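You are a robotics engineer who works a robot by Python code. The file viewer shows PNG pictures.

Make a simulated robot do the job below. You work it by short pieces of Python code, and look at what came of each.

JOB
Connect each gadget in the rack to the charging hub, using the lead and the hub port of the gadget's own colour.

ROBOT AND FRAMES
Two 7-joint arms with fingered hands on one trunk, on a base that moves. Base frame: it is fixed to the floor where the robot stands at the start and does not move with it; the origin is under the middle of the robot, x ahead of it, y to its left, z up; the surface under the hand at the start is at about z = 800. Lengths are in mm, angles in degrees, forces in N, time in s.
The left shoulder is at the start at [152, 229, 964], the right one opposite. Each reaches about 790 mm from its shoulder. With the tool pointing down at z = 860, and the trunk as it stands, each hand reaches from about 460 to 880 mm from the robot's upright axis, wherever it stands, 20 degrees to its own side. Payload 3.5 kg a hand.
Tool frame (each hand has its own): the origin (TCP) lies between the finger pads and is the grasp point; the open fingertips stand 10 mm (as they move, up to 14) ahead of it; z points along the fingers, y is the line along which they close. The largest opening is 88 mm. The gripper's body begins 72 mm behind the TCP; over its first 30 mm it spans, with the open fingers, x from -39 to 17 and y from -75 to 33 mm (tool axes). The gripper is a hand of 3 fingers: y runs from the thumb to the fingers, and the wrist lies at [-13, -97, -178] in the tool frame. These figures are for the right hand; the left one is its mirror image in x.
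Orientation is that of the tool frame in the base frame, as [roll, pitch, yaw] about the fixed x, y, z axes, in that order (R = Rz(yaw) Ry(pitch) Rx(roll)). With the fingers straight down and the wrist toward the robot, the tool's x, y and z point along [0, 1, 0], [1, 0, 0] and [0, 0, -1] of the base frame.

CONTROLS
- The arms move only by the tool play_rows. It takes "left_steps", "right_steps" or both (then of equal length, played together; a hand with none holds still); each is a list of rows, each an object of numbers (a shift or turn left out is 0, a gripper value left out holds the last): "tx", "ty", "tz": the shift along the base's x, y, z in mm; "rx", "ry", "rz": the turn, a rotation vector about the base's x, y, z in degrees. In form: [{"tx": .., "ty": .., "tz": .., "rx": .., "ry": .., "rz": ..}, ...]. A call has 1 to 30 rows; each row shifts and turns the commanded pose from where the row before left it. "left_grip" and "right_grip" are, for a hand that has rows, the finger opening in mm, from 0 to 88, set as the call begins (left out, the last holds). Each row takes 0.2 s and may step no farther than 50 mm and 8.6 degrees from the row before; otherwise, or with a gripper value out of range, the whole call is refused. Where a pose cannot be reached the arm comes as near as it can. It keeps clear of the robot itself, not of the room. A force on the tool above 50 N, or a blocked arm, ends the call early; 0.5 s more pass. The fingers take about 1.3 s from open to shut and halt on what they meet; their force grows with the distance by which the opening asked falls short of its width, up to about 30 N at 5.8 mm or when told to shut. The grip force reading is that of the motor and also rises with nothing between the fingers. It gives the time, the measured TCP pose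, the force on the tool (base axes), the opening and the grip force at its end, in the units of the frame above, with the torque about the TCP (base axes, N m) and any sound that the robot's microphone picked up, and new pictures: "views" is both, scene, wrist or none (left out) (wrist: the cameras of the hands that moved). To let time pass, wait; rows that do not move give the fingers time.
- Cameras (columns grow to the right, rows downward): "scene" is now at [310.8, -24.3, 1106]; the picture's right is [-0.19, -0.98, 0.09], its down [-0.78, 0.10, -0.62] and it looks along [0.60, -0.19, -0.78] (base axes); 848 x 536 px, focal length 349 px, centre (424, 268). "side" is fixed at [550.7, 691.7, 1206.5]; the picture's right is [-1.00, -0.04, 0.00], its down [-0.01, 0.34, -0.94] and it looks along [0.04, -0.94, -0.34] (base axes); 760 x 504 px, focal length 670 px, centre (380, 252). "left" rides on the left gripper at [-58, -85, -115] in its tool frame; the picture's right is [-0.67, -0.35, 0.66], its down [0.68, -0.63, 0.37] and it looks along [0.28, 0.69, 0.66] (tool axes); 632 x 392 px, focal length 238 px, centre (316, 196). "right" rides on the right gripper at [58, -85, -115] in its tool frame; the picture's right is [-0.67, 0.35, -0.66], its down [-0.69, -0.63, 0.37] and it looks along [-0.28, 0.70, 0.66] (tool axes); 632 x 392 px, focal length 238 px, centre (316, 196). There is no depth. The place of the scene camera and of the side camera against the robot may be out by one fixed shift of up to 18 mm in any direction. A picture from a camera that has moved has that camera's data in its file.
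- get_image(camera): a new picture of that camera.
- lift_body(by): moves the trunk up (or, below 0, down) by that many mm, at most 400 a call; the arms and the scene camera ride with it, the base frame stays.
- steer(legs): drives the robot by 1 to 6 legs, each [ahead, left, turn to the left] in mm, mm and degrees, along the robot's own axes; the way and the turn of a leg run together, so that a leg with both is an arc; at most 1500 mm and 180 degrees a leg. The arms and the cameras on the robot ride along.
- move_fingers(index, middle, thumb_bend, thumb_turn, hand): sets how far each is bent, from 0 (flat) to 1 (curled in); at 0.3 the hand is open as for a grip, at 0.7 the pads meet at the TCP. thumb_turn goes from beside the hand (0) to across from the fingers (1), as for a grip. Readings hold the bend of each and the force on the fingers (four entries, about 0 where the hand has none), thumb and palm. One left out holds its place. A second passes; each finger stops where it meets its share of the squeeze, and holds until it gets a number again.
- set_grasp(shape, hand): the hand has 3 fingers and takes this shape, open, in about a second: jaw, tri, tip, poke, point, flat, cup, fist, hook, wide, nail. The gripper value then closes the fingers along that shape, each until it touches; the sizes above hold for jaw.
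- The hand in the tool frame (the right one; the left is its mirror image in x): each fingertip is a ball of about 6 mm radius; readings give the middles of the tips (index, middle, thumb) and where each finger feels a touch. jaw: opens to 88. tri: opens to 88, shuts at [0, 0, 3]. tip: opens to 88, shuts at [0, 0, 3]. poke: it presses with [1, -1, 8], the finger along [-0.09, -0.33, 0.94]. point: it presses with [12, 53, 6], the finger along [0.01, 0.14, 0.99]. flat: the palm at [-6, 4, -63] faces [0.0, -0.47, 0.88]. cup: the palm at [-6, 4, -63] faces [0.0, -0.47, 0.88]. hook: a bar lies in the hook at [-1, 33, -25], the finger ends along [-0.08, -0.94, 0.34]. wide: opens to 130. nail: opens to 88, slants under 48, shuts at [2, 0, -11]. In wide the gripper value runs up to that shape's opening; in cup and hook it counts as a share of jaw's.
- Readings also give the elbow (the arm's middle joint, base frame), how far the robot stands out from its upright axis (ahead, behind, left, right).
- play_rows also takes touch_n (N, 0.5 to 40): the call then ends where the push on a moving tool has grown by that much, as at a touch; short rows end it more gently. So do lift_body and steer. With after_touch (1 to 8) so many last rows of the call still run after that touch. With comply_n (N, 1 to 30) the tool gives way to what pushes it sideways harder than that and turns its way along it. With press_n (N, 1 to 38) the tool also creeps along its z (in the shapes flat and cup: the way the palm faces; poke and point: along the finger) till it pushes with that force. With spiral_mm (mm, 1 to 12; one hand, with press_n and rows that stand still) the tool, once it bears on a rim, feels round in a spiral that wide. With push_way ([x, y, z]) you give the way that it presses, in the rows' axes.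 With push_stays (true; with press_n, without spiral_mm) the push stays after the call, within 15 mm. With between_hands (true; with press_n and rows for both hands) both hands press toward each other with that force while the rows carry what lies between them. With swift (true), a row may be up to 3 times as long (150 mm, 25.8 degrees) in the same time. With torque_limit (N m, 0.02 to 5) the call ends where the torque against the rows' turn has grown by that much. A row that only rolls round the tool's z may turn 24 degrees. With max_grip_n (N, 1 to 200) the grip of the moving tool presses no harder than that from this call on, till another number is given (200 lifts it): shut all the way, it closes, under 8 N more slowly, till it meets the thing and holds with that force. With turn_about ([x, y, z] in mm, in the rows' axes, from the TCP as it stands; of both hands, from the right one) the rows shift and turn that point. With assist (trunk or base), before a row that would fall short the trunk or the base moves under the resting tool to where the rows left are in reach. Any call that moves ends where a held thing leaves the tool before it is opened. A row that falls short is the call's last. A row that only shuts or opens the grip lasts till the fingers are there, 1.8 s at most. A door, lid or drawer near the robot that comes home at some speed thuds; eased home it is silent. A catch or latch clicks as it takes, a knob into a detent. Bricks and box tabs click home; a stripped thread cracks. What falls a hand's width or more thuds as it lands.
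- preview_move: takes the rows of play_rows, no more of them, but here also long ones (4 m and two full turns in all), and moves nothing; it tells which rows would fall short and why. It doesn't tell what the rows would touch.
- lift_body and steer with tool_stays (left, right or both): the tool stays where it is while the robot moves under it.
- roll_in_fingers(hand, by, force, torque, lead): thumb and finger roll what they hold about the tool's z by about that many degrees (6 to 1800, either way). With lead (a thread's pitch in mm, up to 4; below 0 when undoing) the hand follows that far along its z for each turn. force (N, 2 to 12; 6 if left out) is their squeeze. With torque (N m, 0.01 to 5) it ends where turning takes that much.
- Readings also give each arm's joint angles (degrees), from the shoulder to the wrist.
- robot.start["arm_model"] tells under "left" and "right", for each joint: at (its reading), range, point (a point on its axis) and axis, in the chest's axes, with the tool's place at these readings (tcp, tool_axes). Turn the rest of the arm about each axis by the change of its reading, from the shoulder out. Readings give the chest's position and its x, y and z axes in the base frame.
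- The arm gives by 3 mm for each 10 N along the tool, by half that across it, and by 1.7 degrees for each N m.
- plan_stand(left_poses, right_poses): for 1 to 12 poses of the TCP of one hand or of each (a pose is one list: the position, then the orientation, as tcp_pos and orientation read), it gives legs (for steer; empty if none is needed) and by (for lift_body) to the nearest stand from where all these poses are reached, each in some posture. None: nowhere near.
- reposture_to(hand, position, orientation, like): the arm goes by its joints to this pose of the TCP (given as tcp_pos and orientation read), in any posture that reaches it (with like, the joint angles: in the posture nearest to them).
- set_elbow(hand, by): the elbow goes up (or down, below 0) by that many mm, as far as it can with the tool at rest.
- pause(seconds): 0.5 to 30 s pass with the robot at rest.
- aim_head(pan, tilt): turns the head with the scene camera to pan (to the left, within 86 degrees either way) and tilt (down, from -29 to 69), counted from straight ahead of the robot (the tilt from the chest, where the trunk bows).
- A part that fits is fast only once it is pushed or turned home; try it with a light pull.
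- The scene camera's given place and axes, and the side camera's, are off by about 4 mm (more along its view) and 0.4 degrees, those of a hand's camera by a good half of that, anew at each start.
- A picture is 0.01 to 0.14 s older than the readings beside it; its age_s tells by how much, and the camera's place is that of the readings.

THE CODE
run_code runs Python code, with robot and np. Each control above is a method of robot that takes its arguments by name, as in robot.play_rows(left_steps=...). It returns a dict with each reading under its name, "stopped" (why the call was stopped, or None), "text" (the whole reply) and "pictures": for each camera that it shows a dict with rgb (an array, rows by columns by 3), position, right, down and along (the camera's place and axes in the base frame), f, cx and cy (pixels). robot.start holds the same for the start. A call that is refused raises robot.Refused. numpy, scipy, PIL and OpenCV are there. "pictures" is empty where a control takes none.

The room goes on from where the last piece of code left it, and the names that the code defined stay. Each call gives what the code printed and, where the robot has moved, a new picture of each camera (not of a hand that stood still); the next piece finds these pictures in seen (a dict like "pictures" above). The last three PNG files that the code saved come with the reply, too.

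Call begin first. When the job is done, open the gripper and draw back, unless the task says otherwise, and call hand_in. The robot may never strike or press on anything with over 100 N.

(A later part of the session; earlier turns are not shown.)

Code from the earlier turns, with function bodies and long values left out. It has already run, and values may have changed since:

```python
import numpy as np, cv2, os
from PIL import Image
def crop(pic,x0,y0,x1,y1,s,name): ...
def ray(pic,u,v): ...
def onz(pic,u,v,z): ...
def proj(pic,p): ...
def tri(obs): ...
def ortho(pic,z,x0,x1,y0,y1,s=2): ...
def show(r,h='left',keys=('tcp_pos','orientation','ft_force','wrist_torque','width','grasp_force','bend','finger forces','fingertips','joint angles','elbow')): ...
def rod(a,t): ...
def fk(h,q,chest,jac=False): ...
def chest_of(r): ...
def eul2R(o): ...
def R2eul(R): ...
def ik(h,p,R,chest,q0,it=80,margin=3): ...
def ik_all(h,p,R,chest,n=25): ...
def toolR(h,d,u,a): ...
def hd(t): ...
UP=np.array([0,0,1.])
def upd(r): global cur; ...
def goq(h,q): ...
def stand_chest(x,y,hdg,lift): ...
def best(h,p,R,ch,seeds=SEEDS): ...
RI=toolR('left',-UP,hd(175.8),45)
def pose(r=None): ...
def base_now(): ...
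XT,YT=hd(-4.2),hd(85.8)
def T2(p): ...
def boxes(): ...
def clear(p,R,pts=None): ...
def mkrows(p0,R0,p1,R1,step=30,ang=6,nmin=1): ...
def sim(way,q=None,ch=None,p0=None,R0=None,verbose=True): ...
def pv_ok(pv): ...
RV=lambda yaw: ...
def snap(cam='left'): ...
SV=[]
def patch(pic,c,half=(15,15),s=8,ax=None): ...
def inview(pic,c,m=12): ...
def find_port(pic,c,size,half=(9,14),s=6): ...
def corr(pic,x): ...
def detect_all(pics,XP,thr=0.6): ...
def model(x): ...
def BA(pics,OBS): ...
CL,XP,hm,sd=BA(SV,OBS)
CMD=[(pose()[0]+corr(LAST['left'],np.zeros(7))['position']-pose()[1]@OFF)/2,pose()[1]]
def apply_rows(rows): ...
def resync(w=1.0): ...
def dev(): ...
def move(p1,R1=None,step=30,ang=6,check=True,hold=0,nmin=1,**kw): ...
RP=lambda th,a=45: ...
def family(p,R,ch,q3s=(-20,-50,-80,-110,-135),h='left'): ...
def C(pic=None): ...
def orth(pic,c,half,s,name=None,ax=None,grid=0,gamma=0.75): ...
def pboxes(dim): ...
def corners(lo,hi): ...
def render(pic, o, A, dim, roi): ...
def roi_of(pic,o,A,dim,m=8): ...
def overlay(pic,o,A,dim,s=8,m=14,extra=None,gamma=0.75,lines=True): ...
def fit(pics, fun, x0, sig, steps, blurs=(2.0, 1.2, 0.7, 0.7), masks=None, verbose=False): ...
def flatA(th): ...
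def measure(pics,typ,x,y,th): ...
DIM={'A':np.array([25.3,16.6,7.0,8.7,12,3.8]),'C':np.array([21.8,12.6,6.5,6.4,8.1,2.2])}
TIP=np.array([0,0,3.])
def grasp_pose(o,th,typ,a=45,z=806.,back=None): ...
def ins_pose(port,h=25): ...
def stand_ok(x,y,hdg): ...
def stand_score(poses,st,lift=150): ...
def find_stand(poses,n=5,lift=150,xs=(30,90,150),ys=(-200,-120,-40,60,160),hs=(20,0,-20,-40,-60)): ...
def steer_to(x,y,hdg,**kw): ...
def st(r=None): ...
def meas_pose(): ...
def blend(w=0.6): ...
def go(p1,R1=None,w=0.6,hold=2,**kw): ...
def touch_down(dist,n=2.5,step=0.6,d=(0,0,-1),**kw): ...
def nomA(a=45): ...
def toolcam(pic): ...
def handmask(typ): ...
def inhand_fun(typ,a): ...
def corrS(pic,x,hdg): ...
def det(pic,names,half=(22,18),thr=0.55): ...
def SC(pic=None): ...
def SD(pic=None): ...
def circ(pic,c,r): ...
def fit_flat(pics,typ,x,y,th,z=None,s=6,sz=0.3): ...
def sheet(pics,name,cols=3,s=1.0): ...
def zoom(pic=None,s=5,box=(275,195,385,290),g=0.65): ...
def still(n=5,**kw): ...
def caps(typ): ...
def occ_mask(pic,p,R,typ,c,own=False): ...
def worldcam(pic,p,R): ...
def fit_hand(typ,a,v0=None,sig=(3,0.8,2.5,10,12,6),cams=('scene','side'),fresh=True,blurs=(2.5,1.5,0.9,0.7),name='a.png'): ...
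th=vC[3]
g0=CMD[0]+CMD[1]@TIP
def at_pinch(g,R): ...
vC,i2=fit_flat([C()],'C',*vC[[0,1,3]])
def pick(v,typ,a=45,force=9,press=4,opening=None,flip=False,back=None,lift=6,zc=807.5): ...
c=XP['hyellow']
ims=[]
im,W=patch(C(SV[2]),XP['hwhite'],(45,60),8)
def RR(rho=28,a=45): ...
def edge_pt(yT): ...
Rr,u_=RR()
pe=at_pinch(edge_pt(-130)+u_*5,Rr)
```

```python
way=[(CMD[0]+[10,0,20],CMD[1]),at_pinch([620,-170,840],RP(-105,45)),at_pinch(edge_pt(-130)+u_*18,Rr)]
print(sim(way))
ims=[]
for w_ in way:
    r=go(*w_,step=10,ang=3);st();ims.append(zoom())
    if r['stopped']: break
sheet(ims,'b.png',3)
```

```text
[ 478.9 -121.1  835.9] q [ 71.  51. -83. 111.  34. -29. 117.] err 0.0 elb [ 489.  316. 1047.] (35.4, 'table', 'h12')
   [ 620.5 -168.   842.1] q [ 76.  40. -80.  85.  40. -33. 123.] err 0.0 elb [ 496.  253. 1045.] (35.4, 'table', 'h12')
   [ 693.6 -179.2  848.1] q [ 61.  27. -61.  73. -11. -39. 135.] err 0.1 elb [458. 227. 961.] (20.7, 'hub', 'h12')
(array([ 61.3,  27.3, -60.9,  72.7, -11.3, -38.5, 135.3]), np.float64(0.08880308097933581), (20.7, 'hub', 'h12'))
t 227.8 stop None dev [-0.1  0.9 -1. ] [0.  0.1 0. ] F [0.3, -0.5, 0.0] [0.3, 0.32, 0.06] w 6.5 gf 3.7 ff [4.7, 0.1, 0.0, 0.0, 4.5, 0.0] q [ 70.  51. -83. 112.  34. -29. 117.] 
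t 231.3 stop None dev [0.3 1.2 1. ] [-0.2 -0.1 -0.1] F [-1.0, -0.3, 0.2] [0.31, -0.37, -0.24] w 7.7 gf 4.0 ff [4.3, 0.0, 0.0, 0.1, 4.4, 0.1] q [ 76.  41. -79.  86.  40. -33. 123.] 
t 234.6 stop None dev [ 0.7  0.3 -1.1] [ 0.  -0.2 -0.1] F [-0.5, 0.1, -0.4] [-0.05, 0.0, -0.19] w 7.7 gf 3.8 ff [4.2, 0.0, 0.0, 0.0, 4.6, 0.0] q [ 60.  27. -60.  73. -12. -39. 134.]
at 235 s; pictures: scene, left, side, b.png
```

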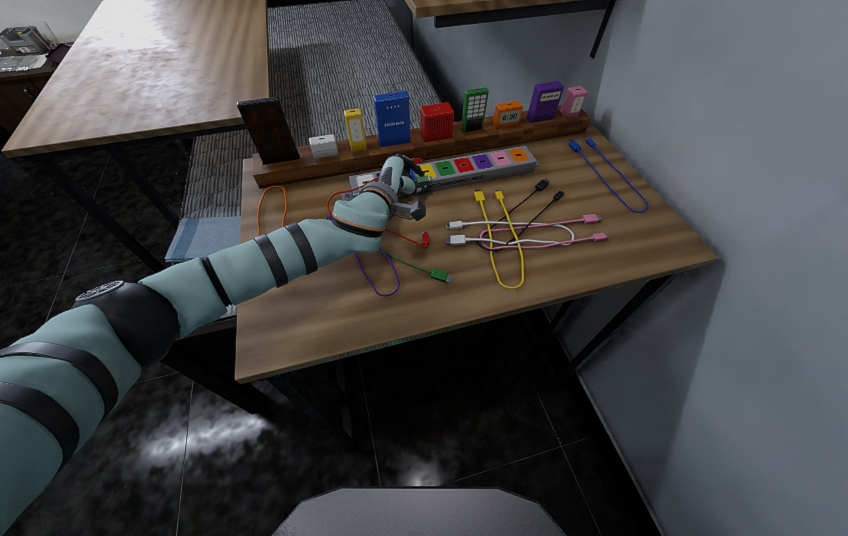

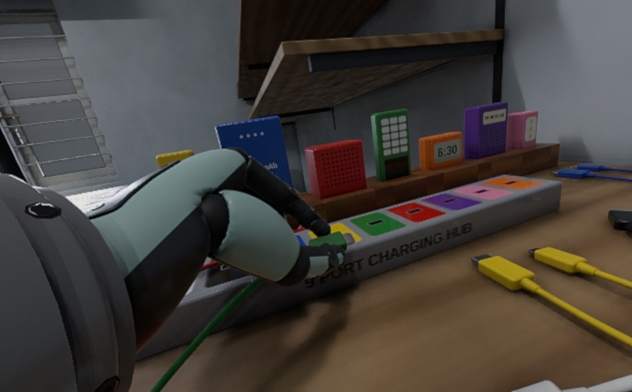

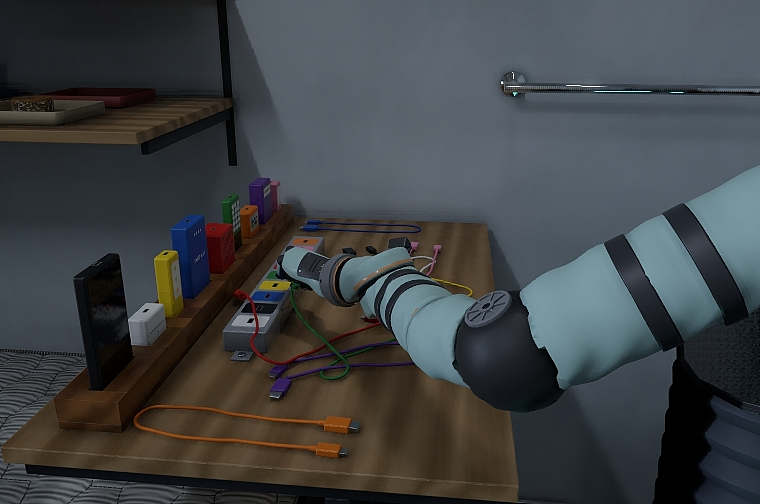

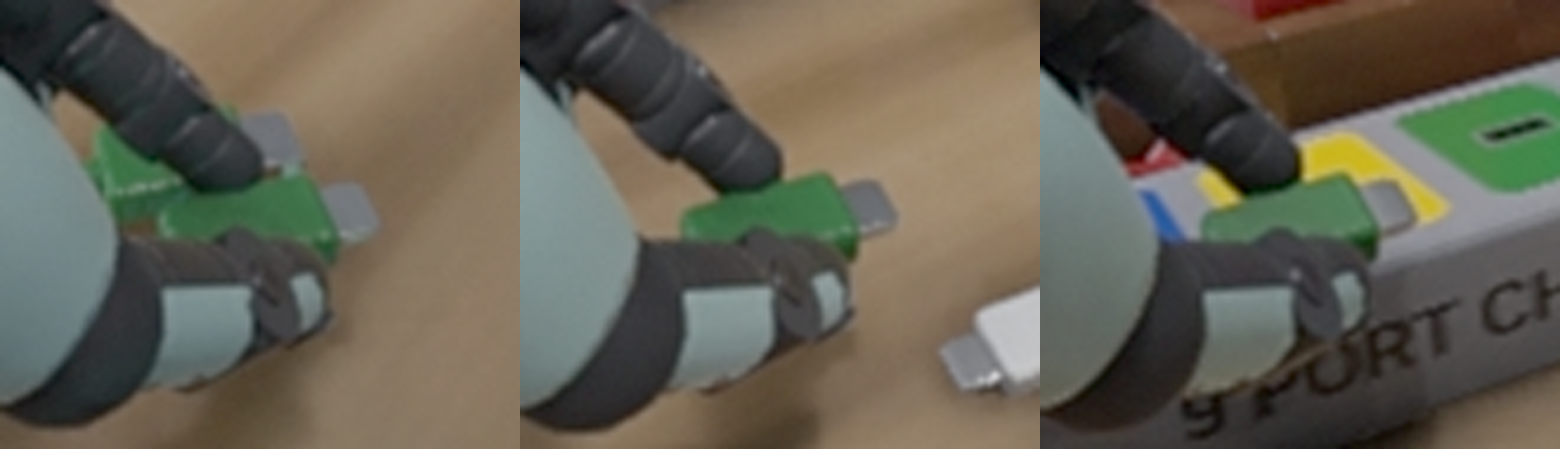

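```python
go(*at_pinch(edge_pt(-130)+u_*10,Rr),step=4,w=0.5);st()
r=touch_down(6,n=1.5,step=0.4,d=-u_);st()
hgt=lambda: (CMD[0]+CMD[1]@TIP-edge_pt(-130))@u_
print('contact',hgt())
ims=[zoom()]
for k in range(5):
    go(CMD[0]-u_*1.2,w=0,hold=4,step=0.4);f=np.array(cur['left_mean force'])
    print(round(hgt(),1),'F.u',round(f@u_,1),f,cur['left_finger forces'],'meas',round((meas_pose()[0]+CMD[1]@TIP-edge_pt(-130))@u_,1));ims.append(zoom())
    if f@u_>14: break
sheet(ims,'b.png',3)
```

```text
t 235.7 stop None dev [ 0.1  0.3 -0.6] [ 0.  -0.2 -0.1] F [-1.2, 0.3, 0.3] [-0.05, -0.35, 0.21] w 7.7 gf 4.3 ff [4.5, 0.0, 0.0, 0.0, 4.5, 0.1] q [ 60.  27. -60.  72. -14. -37. 135.] 
t 238.0 stop stopped in row 9 (left hand): the force on the tool changed by as much as was asked; the commanded pose now lies on the row's line, as far along as the tool got dev [0.8 0.6 0.9] [ 0.  -0.2 -0.1] F [-0.3, 0.3, -0.2]  w 7.8 gf 4.7 ff [4.8, 0.0, 0.0, 0.0, 4.8, 0.0] q [ 61.  27. -61.  71. -15. -37. 137.] 
contact 7.026604554340249
5.8 F.u 1.6 [-0.3  0.4  1.6] [5.5, 0.1, 0.0, 0.0, 5.1, 0.1] meas 5.4
4.6 F.u 3.6 [-1.5  0.5  3.2] [9.7, 0.1, 0.1, 0.0, 9.5, 0.0] meas 5.4
3.4 F.u 4.0 [-0.5  0.8  4.2] [10.2, 0.0, 0.1, 0.1, 9.1, 0.0] meas 5.2
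2.2 F.u 6.8 [-2.6  0.7  6.3] [10.6, 0.0, 0.0, 0.0, 9.9, 0.0] meas 5.2
1.0 F.u 6.5 [-2.3  0.7  6.1] [10.4, 0.0, 0.0, 0.0, 9.3, 0.0] meas 5.0
at 247 s; pictures: scene, left, side, b.png
```

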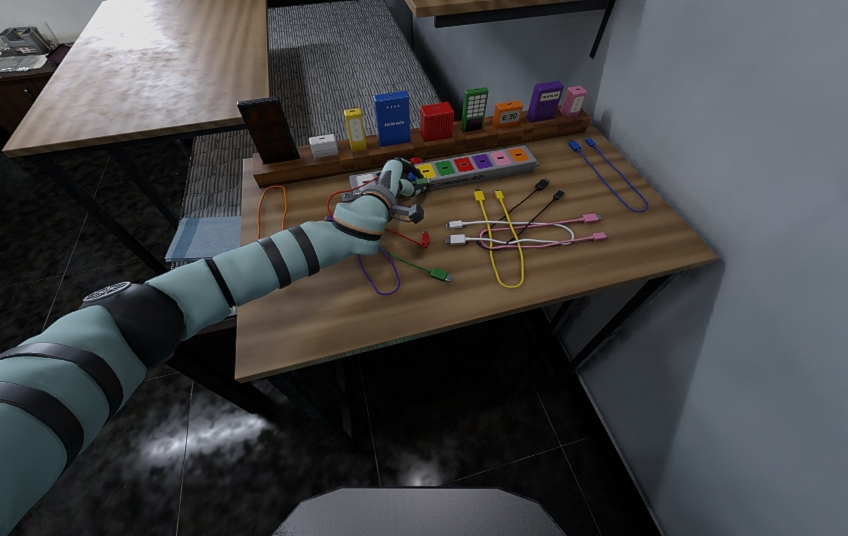

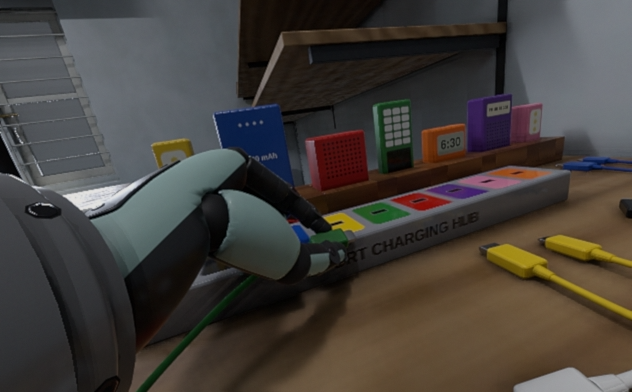

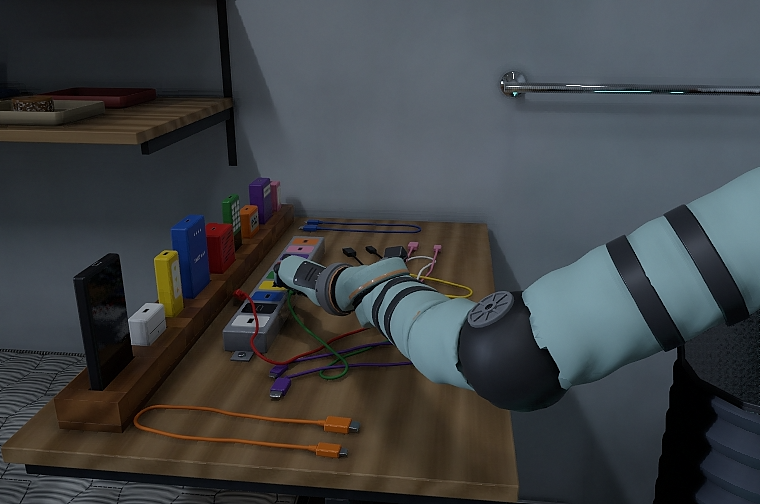

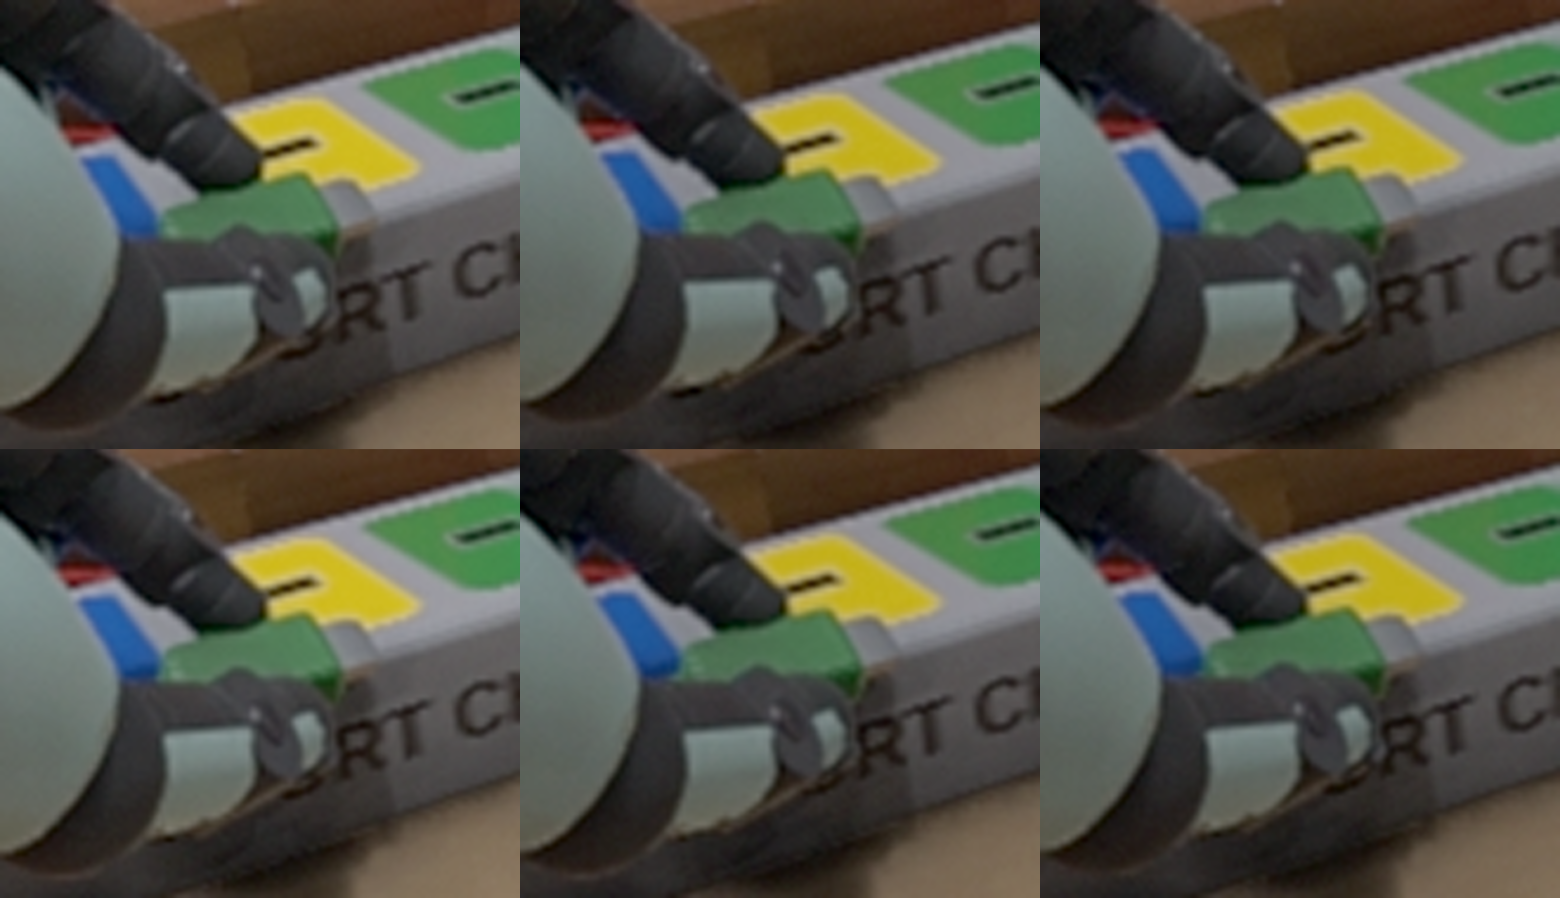

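```python
mh=lambda: round((meas_pose()[0]+CMD[1]@TIP-edge_pt(-130))@u_,1)
ims=[]
still(6,left_grip=0,max_grip_n=2,press_n=5,push_way=(-u_).tolist(),push_stays=True);st();print(mh());ims.append(zoom())
still(6,press_n=6,push_way=(-u_).tolist(),push_stays=True);st();print(mh(),cur.get('left_touch'));ims.append(zoom())
sheet(ims,'b.png',3)
```

```text
t 248.3 stop None dev [-1.   2.2  3.2] [-0.1 -0.3 -0.2] F [-1.8, -1.2, 4.8] [-1.76, -0.72, 4.81] w 7.7 gf 1.9 ff [3.5, 0.0, 0.0, 0.1, 2.9, 0.0] q [ 60.  26. -60.  70. -16. -36. 137.] 
4.0
t 249.7 stop None dev [-0.8  1.3  0.6] [ 0.  -0.4 -0.1] F [-1.3, -0.9, 4.0] [-1.07, -0.36, 3.81] w 7.4 gf 2.3 ff [3.5, 0.1, 0.1, 0.1, 2.7, 0.0] q [ 60.  26. -60.  69. -16. -35. 137.] 
2.0 [[-1.4, 5.8, 4.6], None, [-0.4, -7.5, 1.3]]
at 250 s; pictures: scene, side, b.png
```

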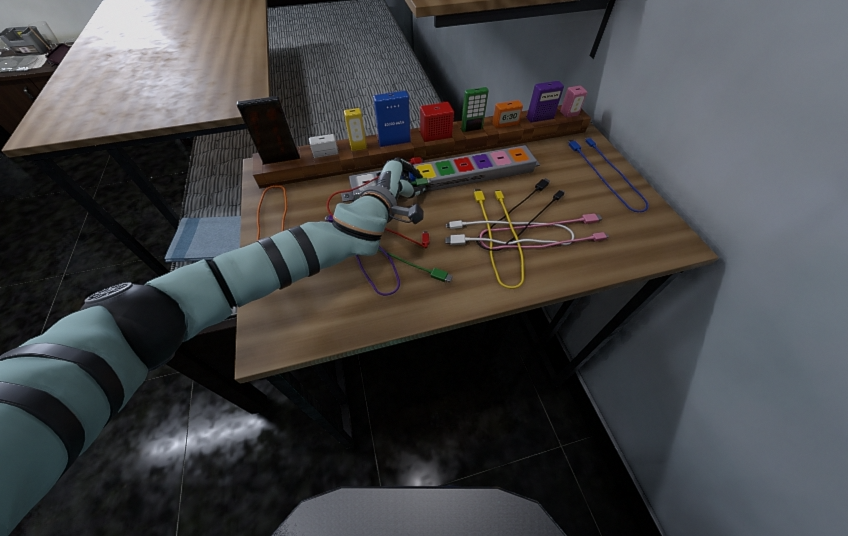

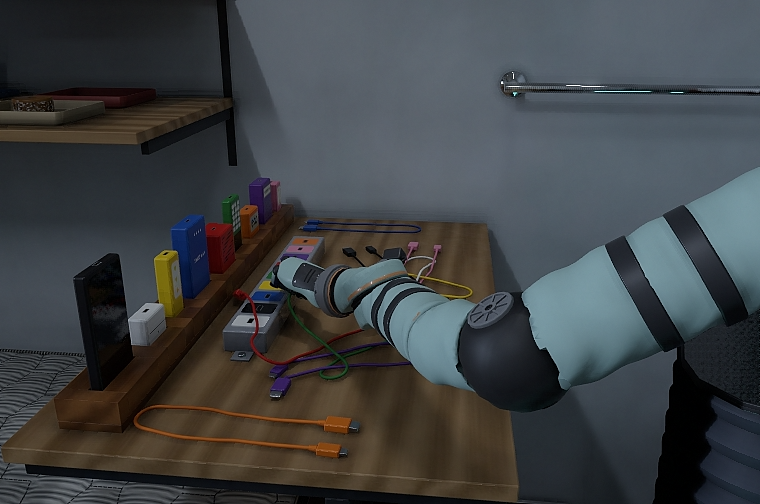

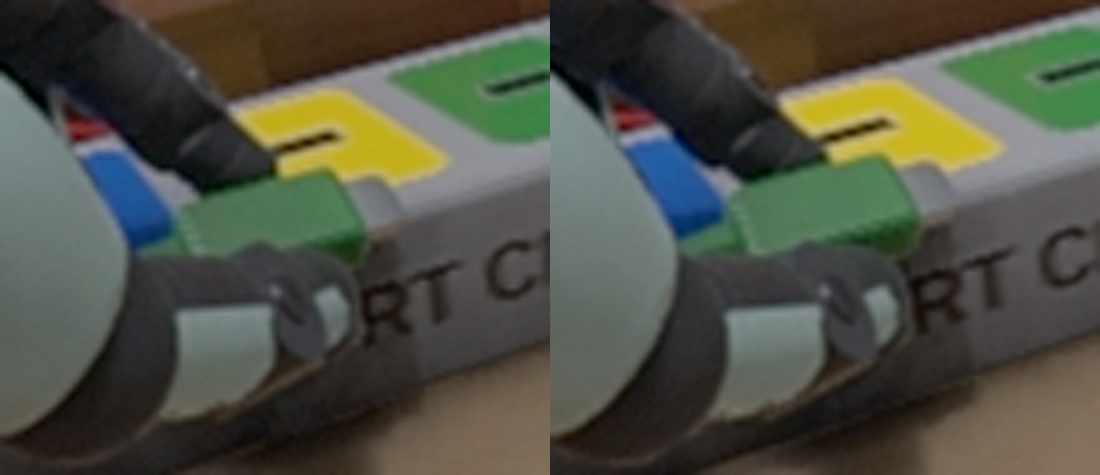

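```python
still(6,left_grip=0,max_grip_n=12,press_n=2,push_way=(-u_).tolist());st();print(mh())
blend(0.9)
go(CMD[0]+u_*14,step=3,w=0.7);st()
IH=fit_hand('C',45,cams=('scene',),v0=[0,0,0.5,0,0,0],sig=(2,0.8,2,6,5,4))
```

```text
t 251.4 stop None dev [0.3 1.9 0.4] [ 0.1 -0.3 -0.1] F [0.0, -0.2, -0.1] [-0.84, -0.15, 1.7] w 6.3 gf 5.5 ff [7.6, 0.0, 0.0, 0.0, 7.3, 0.0] q [ 60.  26. -60.  70. -16. -36. 137.] 
1.4
t 253.3 stop None dev [-0.1  1.1 -0.8] [ 0.  -0.1 -0. ] F [0.0, -0.2, 0.5] [-0.34, -0.29, 0.0] w 7.2 gf 6.0 ff [5.5, 0.1, 0.0, 0.1, 5.7, 0.0] q [ 60.  28. -60.  73. -13. -38. 135.] 
in hand d,w,u,roll,pitch,yaw [ 1.2  0.8  0.4 -8.6 -2.5  0.7] sd [0.2 0.4 0.5 0.6 1.  0.9] shift [-0.3  0.9 -0.8] tip [-13.9   1.   15.3]
at 253 s; pictures: scene, left, side, a.png
```

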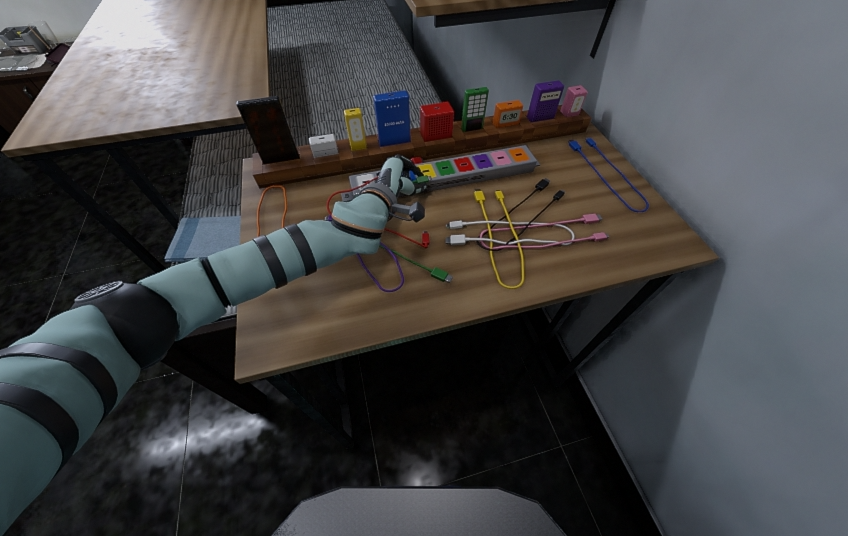

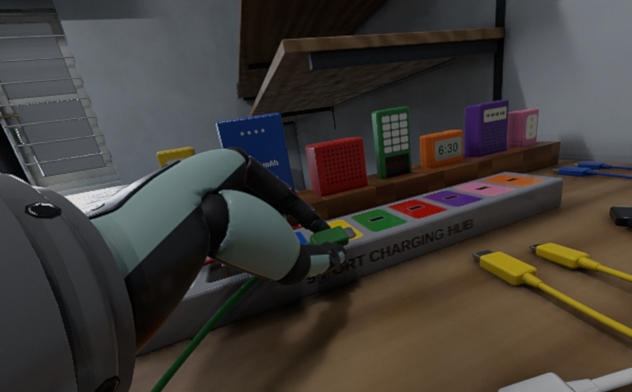

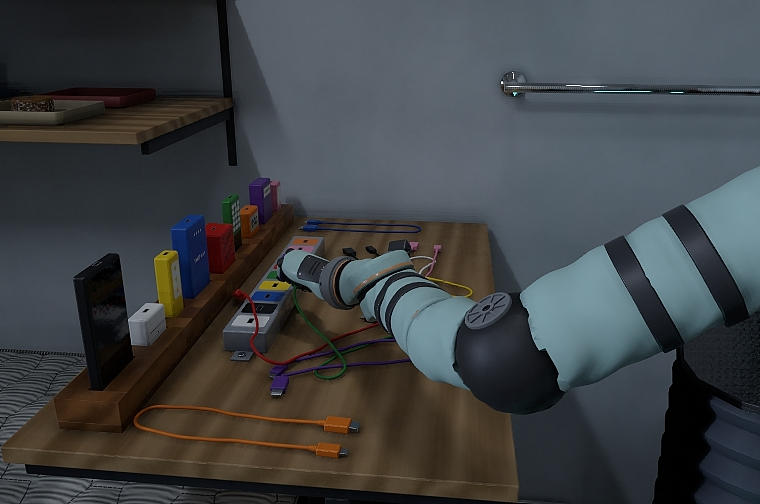

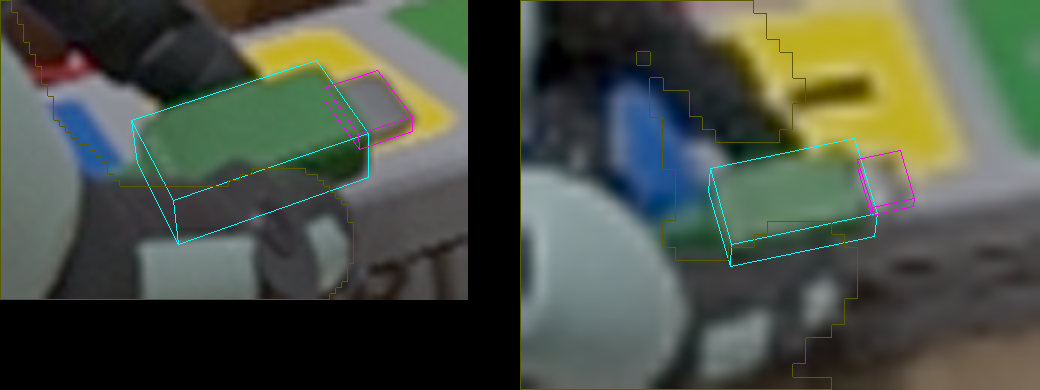

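```python
ims=[zoom()]
for f in (14,20):
    still(8,left_grip=0,max_grip_n=f);st();ims.append(zoom())
still(15);st();ims.append(zoom());print(cur['left_fingertips'],cur.get('left_touch'))
sheet(ims,'b.png',2)
```

```text
t 255.0 stop None dev [-0.2  0.8 -0.7] [ 0.  -0.1 -0. ] F [-0.2, -0.2, 0.6] [-0.06, -0.05, 0.02] w 7.5 gf 6.3 ff [6.3, 0.1, 0.1, 0.1, 6.4, 0.0] q [ 60.  27. -60.  73. -13. -38. 135.] 
t 256.7 stop None dev [-0.2  0.7 -0.7] [ 0.  -0.1 -0. ] F [0.4, -0.5, 0.4] [-0.16, -0.15, -0.21] w 6.9 gf 9.0 ff [9.2, 0.0, 0.0, 0.0, 9.4, 0.1] q [ 60.  27. -60.  73. -13. -38. 135.] 
t 259.8 stop None dev [-0.2  0.7 -0.7] [ 0.  -0.1 -0. ] F [-0.5, 0.0, 0.5] [0.0, 0.05, 0.0] w 6.9 gf 9.6 ff [9.2, 0.0, 0.0, 0.1, 9.3, 0.0] q [ 60.  27. -60.  73. -13. -38. 135.] 
[[-1.6, 8.7, 4.3], [7.1, -2.4, -49.0], [-0.8, -10.8, 2.2]] [[-1.3, 5.4, 4.1], None, [-1.1, -7.5, 1.5]]
at 260 s; pictures: scene, side, b.png
```

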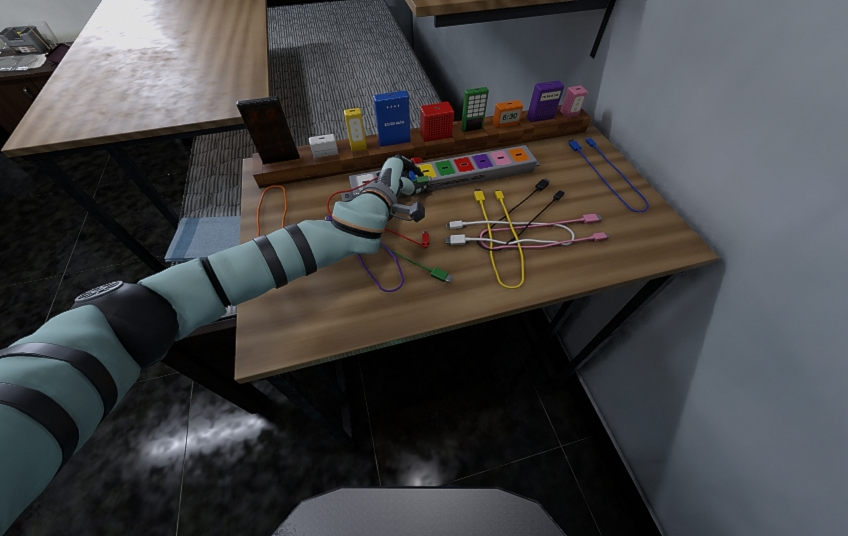

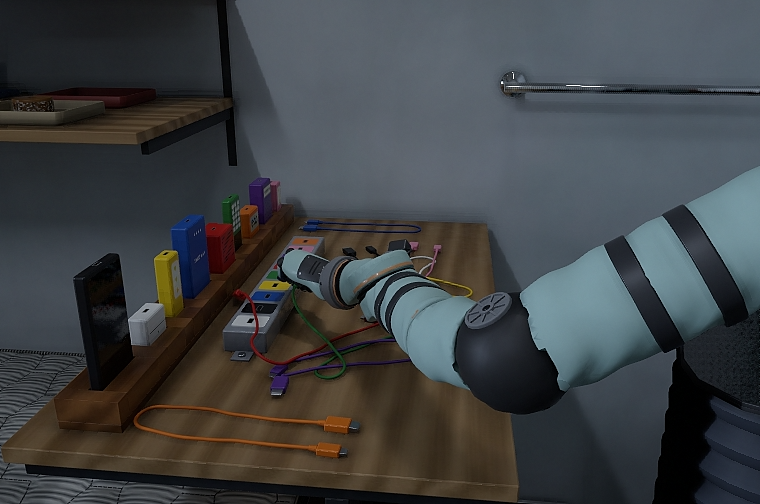

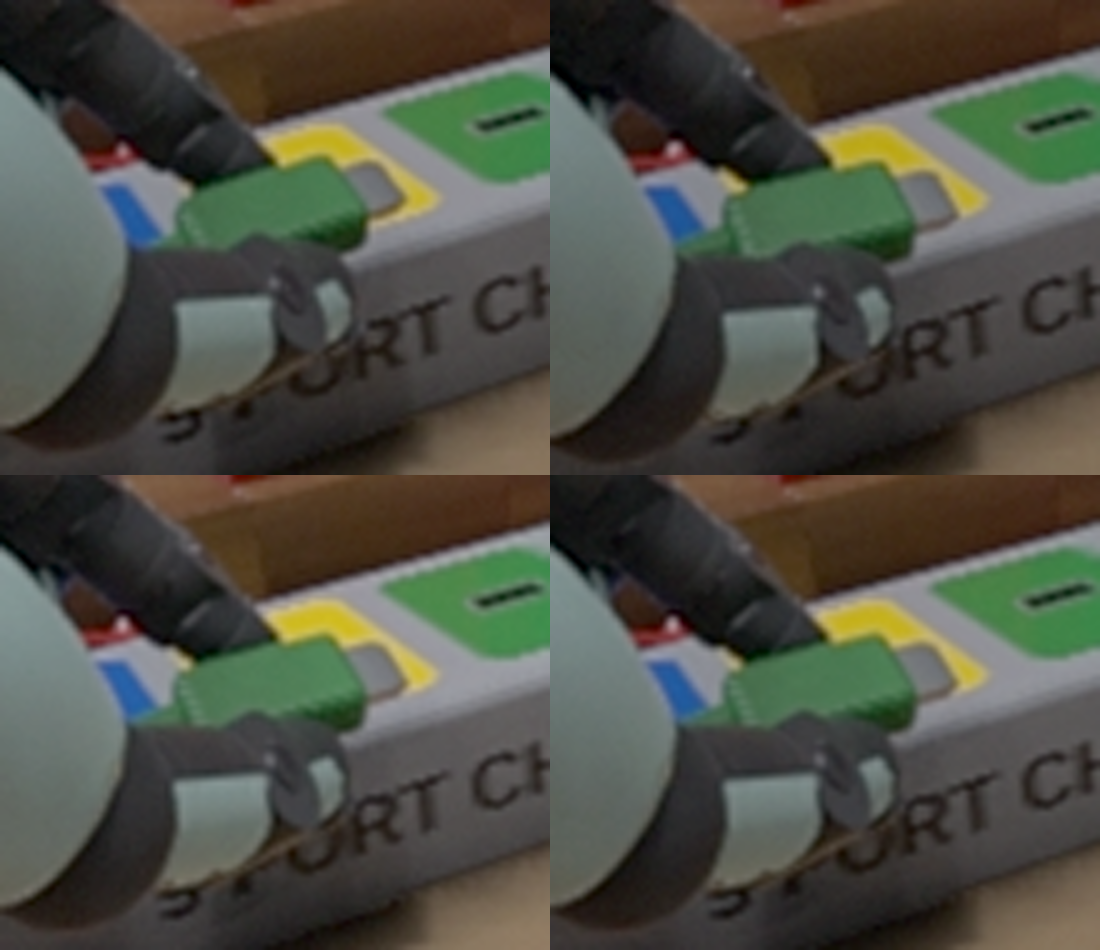

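```python
still(8,left_grip=0,max_grip_n=36);st();ims=[zoom()]
way=[(CMD[0]+[-20,0,25],RP(-100,45)),(np.array([675,-190,885.]),RI)]
print(sim(way))
for w_ in way:
    r=go(*w_,step=10,ang=4);st();ims.append(zoom())
    if r['stopped']: break
if not r['stopped']:
    steer_to(100,-100,-28,tool_stays='left');st();print(CMD[0]);ims.append(zoom(snap()))
sheet(ims,'b.png',2)
```

```text
t 261.5 stop None dev [-0.2  0.8 -0.7] [ 0.  -0.1 -0. ] F [0.6, 0.0, -0.6] [0.05, 0.0, -0.09] w 6.2 gf 14.0 ff [13.1, 0.1, 0.0, 0.0, 13.2, 0.0] q [ 60.  27. -60.  73. -13. -38. 135.] 
   [ 673.4 -178.8  869.8] q [ 81.  37. -79.  74.  50. -32. 116.] err 0.2 elb [ 500.  229. 1062.] (24.6, 'hub', 'h12')
   [ 675. -190.  885.] q [ 110.   27. -119.   75.   35.  -24.   52.] err 0.2 elb [ 486.  139. 1181.] (24.6, 'hub', 'h12')
(array([ 109.8,   26.9, -118.6,   74.8,   34.9,  -24.1,   51.6]), np.float64(0.1652400324349315), (24.6, 'hub', 'h12'))
t 263.9 stop None dev [ 0.2 -0.8 -0.3] [0.2 0.2 0.2] F [-0.2, 0.8, -0.4] [-0.2, 0.14, -0.54] w 6.2 gf 13.1 ff [13.8, 0.0, 0.1, 0.1, 13.7, 0.1] q [ 80.  38. -78.  76.  50. -33. 117.] 
t 270.8 stop None dev [-0.2 -0.2  0.3] [ 0.   0.1 -0. ] F [-0.1, -0.3, -0.2] [-0.26, 0.42, -0.68] w 5.9 gf 13.2 ff [13.0, 0.1, 0.1, 0.0, 13.5, 0.1] q [ 110.   28. -118.   77.   35.  -26.   52.] 
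steer None [101.0, -97.9, -27.7] [563.0, 237.0, 513.0, 372.0]
t 276.1 stop None dev [0. 0. 0.] [-0.  0.  0.] F [0.1, -0.3, -0.4]  w 5.9 gf 13.5 ff [11.9, 0.0, 0.1, 0.0, 11.4, 0.0] q [ 102.   70. -116.  121.   16.  -44.   61.] 
[ 676.9 -185.3  885.8]
at 276 s; pictures: scene, right, left, side, b.png
```

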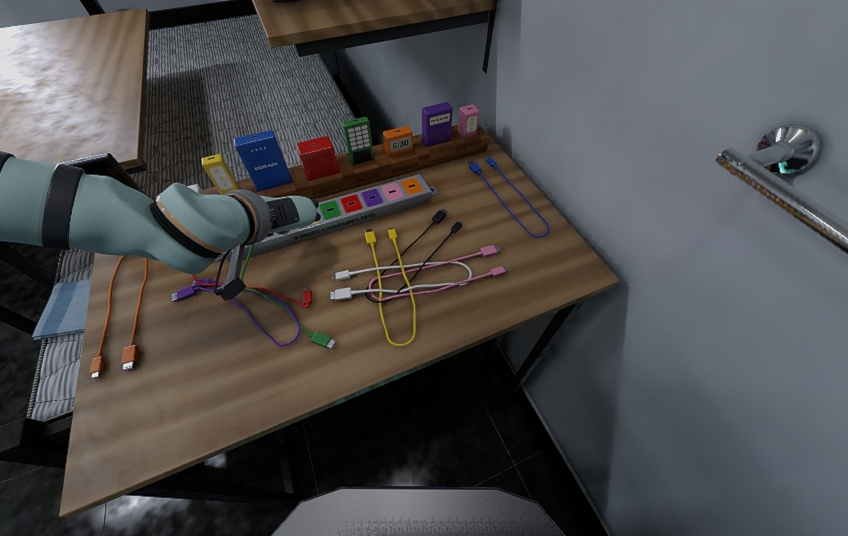

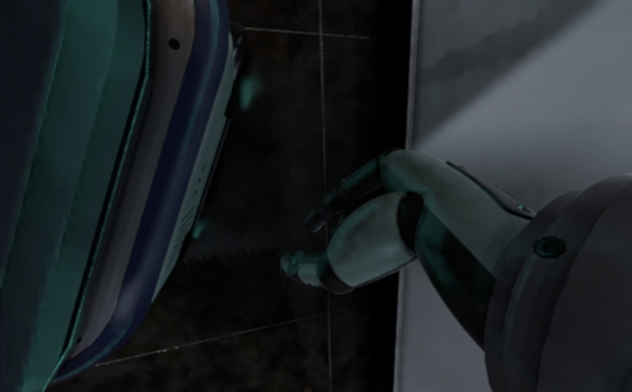

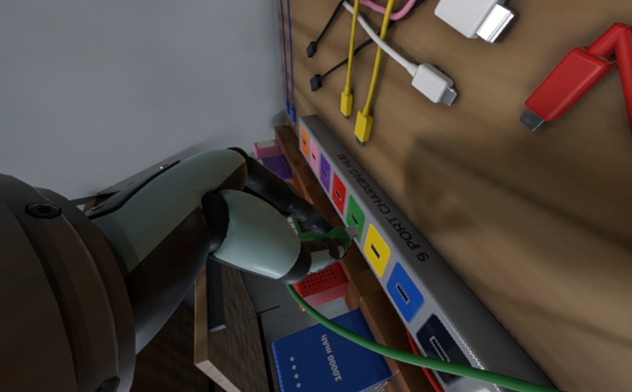

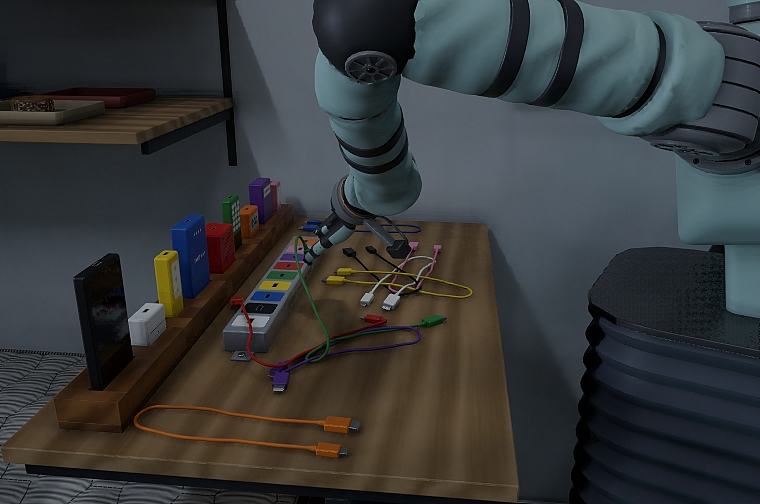

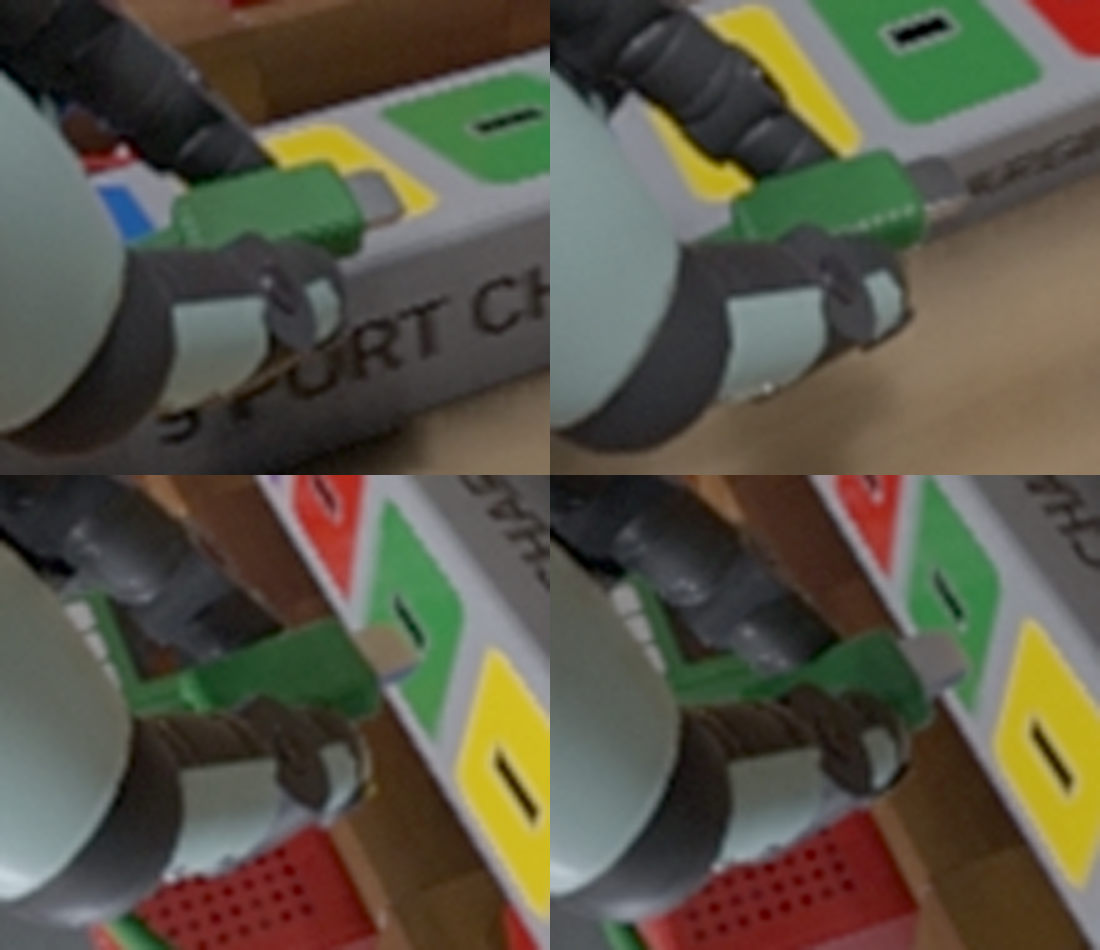

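```python
p,R=CMD;g=p+R@TIP
ims=[zoom(seen['left'],7,(285,205,375,280),0.5)]
pic=SD(seen['side']);u,v=proj(pic,g).astype(int)
ims.append(zoom(pic,7,(u-45,v-40,u+45,v+35),0.5))
sheet(ims,'a.png',2)
crop(seen['side'],200,190,480,420,5,'b.png')
print(cur['left_fingertips'],cur.get('left_touch'),cur['left_wrist_torque'],cur['left_bend'])
```

```text
[[-3.0, 7.3, 2.9], [7.1, -2.4, -49.0], [-3.2, -8.6, 2.2]] [[-3.0, 3.6, 3.3], None, [-3.6, -9.6, 2.0]] [0.01, -0.02, 0.0] [0.68, 1.0, 0.66, 1.0]
at 276 s; pictures: a.png, b.png
```

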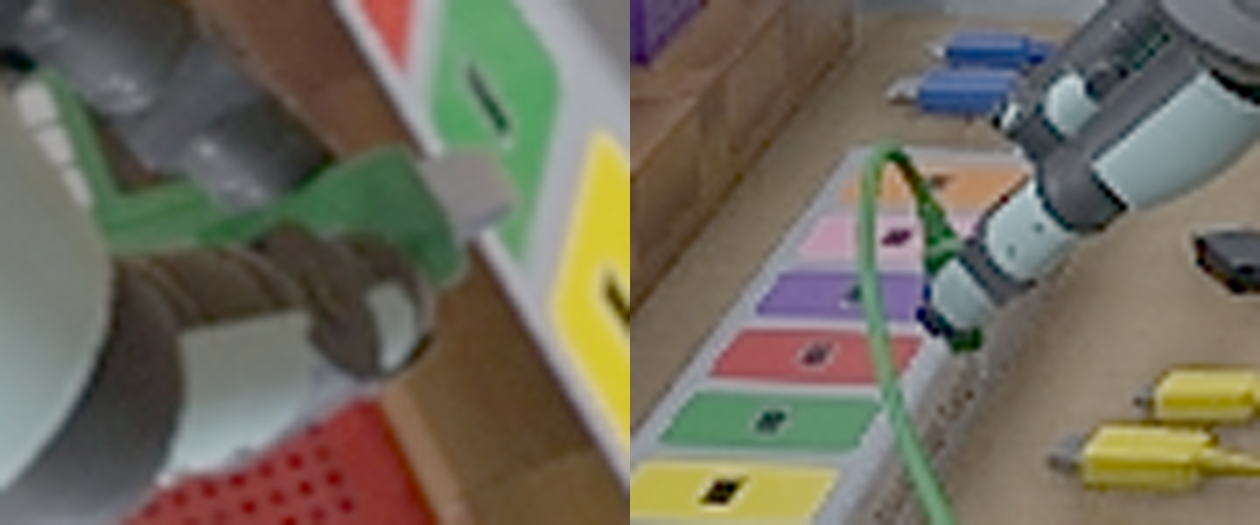

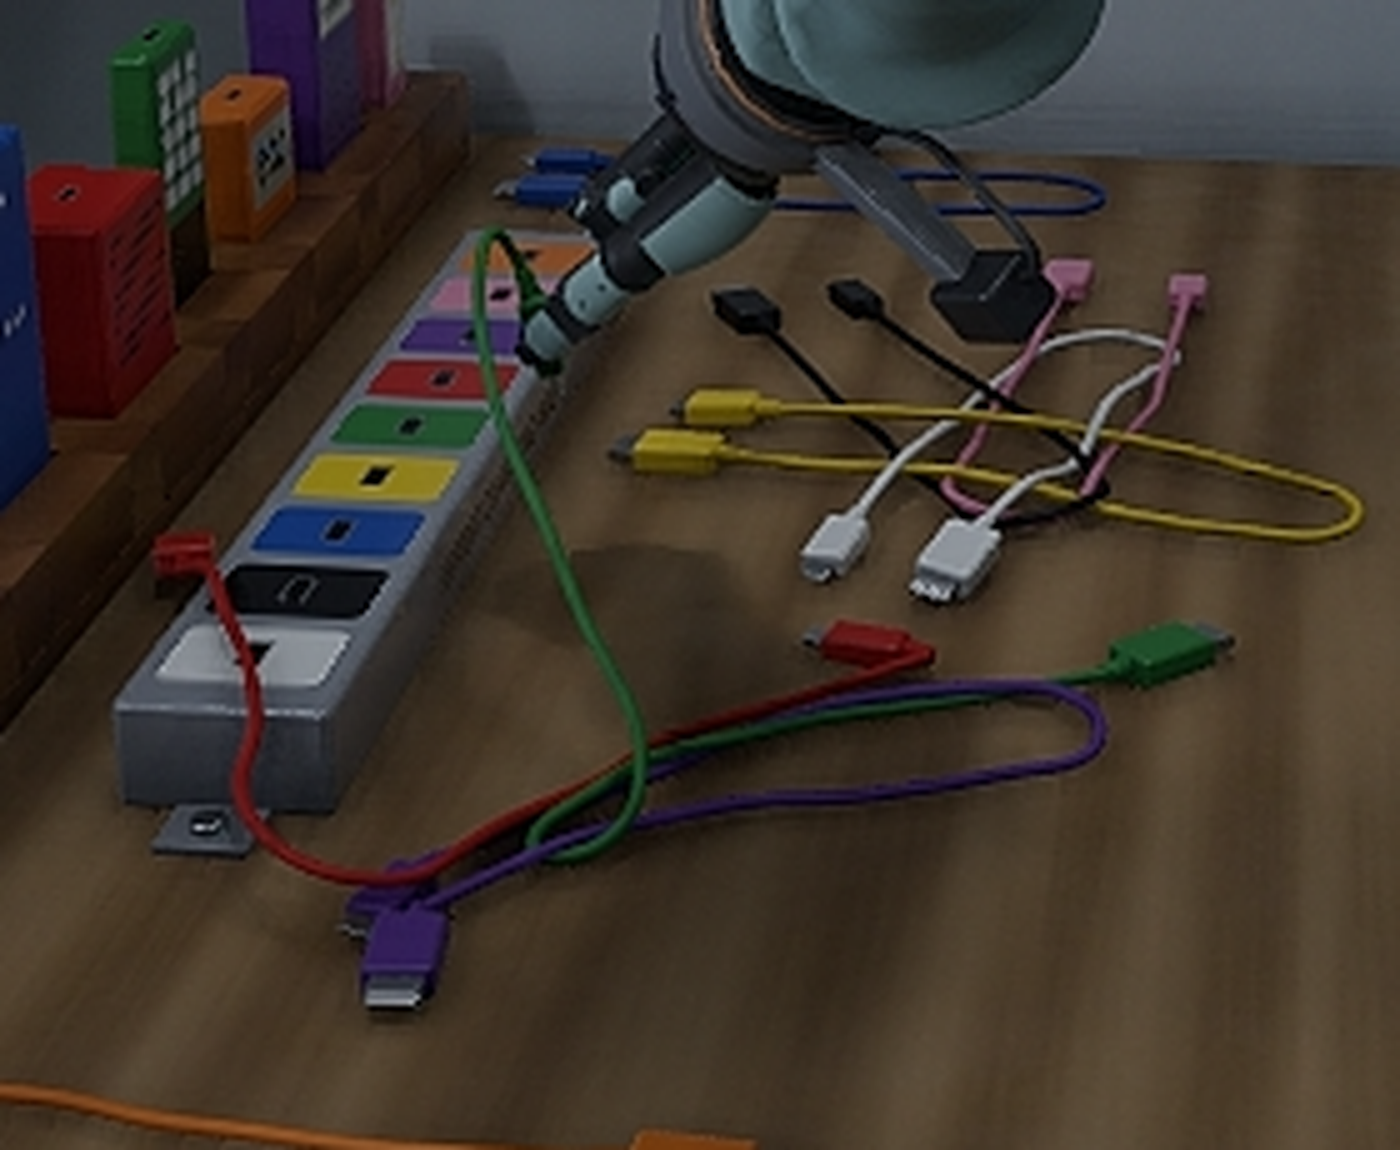

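```python
ims=[]
r=go(np.array([655,-185,832.]),RI,step=15,left_grip=0,max_grip_n=14);st();ims.append(zoom());print(cur['left_fingertips'],cur['left_bend'])
for k in range(3):
    if cur['left_finger forces'][0]<1: break
    still(10);st();ims.append(zoom());print(cur['left_fingertips'],cur['left_bend'])
sheet(ims,'b.png',2)
```

```text
t 280.0 stop None dev [-1.2  0.7 -0.2] [-0.1  0.1 -0. ] F [0.0, 0.7, -0.7] [0.2, -0.15, -0.05] w 5.4 gf 5.8 ff [4.7, 0.0, 0.0, 0.1, 5.2, 0.0] q [  91.   66. -113.  121.   10.  -51.   66.] 
[[-1.3, 4.6, 1.9], [7.1, -2.4, -49.0], [1.0, -8.9, 2.0]] [0.71, 1.0, 0.67, 1.0]
t 282.1 stop None dev [-1.1  0.7 -0.1] [-0.1  0.1 -0. ] F [-0.1, 0.1, 0.7] [-0.07, -0.3, -0.2] w 5.8 gf 5.7 ff [4.6, 0.0, 0.0, 0.0, 5.1, 0.1] q [  91.   66. -113.  121.   10.  -51.   66.] 
[[-1.3, 4.6, 1.9], [7.1, -2.4, -49.0], [1.3, -8.5, 1.9]] [0.71, 1.0, 0.67, 1.0]
t 284.2 stop None dev [-1.1  0.7 -0.1] [-0.1  0.1 -0. ] F [0.1, -0.1, -0.2] [-0.05, -0.1, -0.15] w 5.1 gf 6.1 ff [4.1, 0.1, 0.0, 0.1, 4.6, 0.1] q [  91.   66. -113.  121.   10.  -51.   66.] 
[[-1.3, 4.6, 1.9], [7.1, -2.4, -49.0], [1.3, -8.5, 1.9]] [0.71, 1.0, 0.67, 1.0]
t 286.3 stop None dev [-1.1  0.7 -0.1] [-0.1  0.1 -0. ] F [-0.2, 0.7, 1.0] [-0.02, -0.09, -0.02] w 5.4 gf 6.2 ff [4.9, 0.0, 0.0, 0.0, 5.2, 0.0] q [  91.   66. -113.  121.   10.  -51.   66.] 
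[[-1.4, 4.9, 2.2], [7.1, -2.4, -49.0], [1.3, -8.5, 1.9]] [0.71, 1.0, 0.67, 1.0]
at 286 s; pictures: scene, left, side, b.png
```

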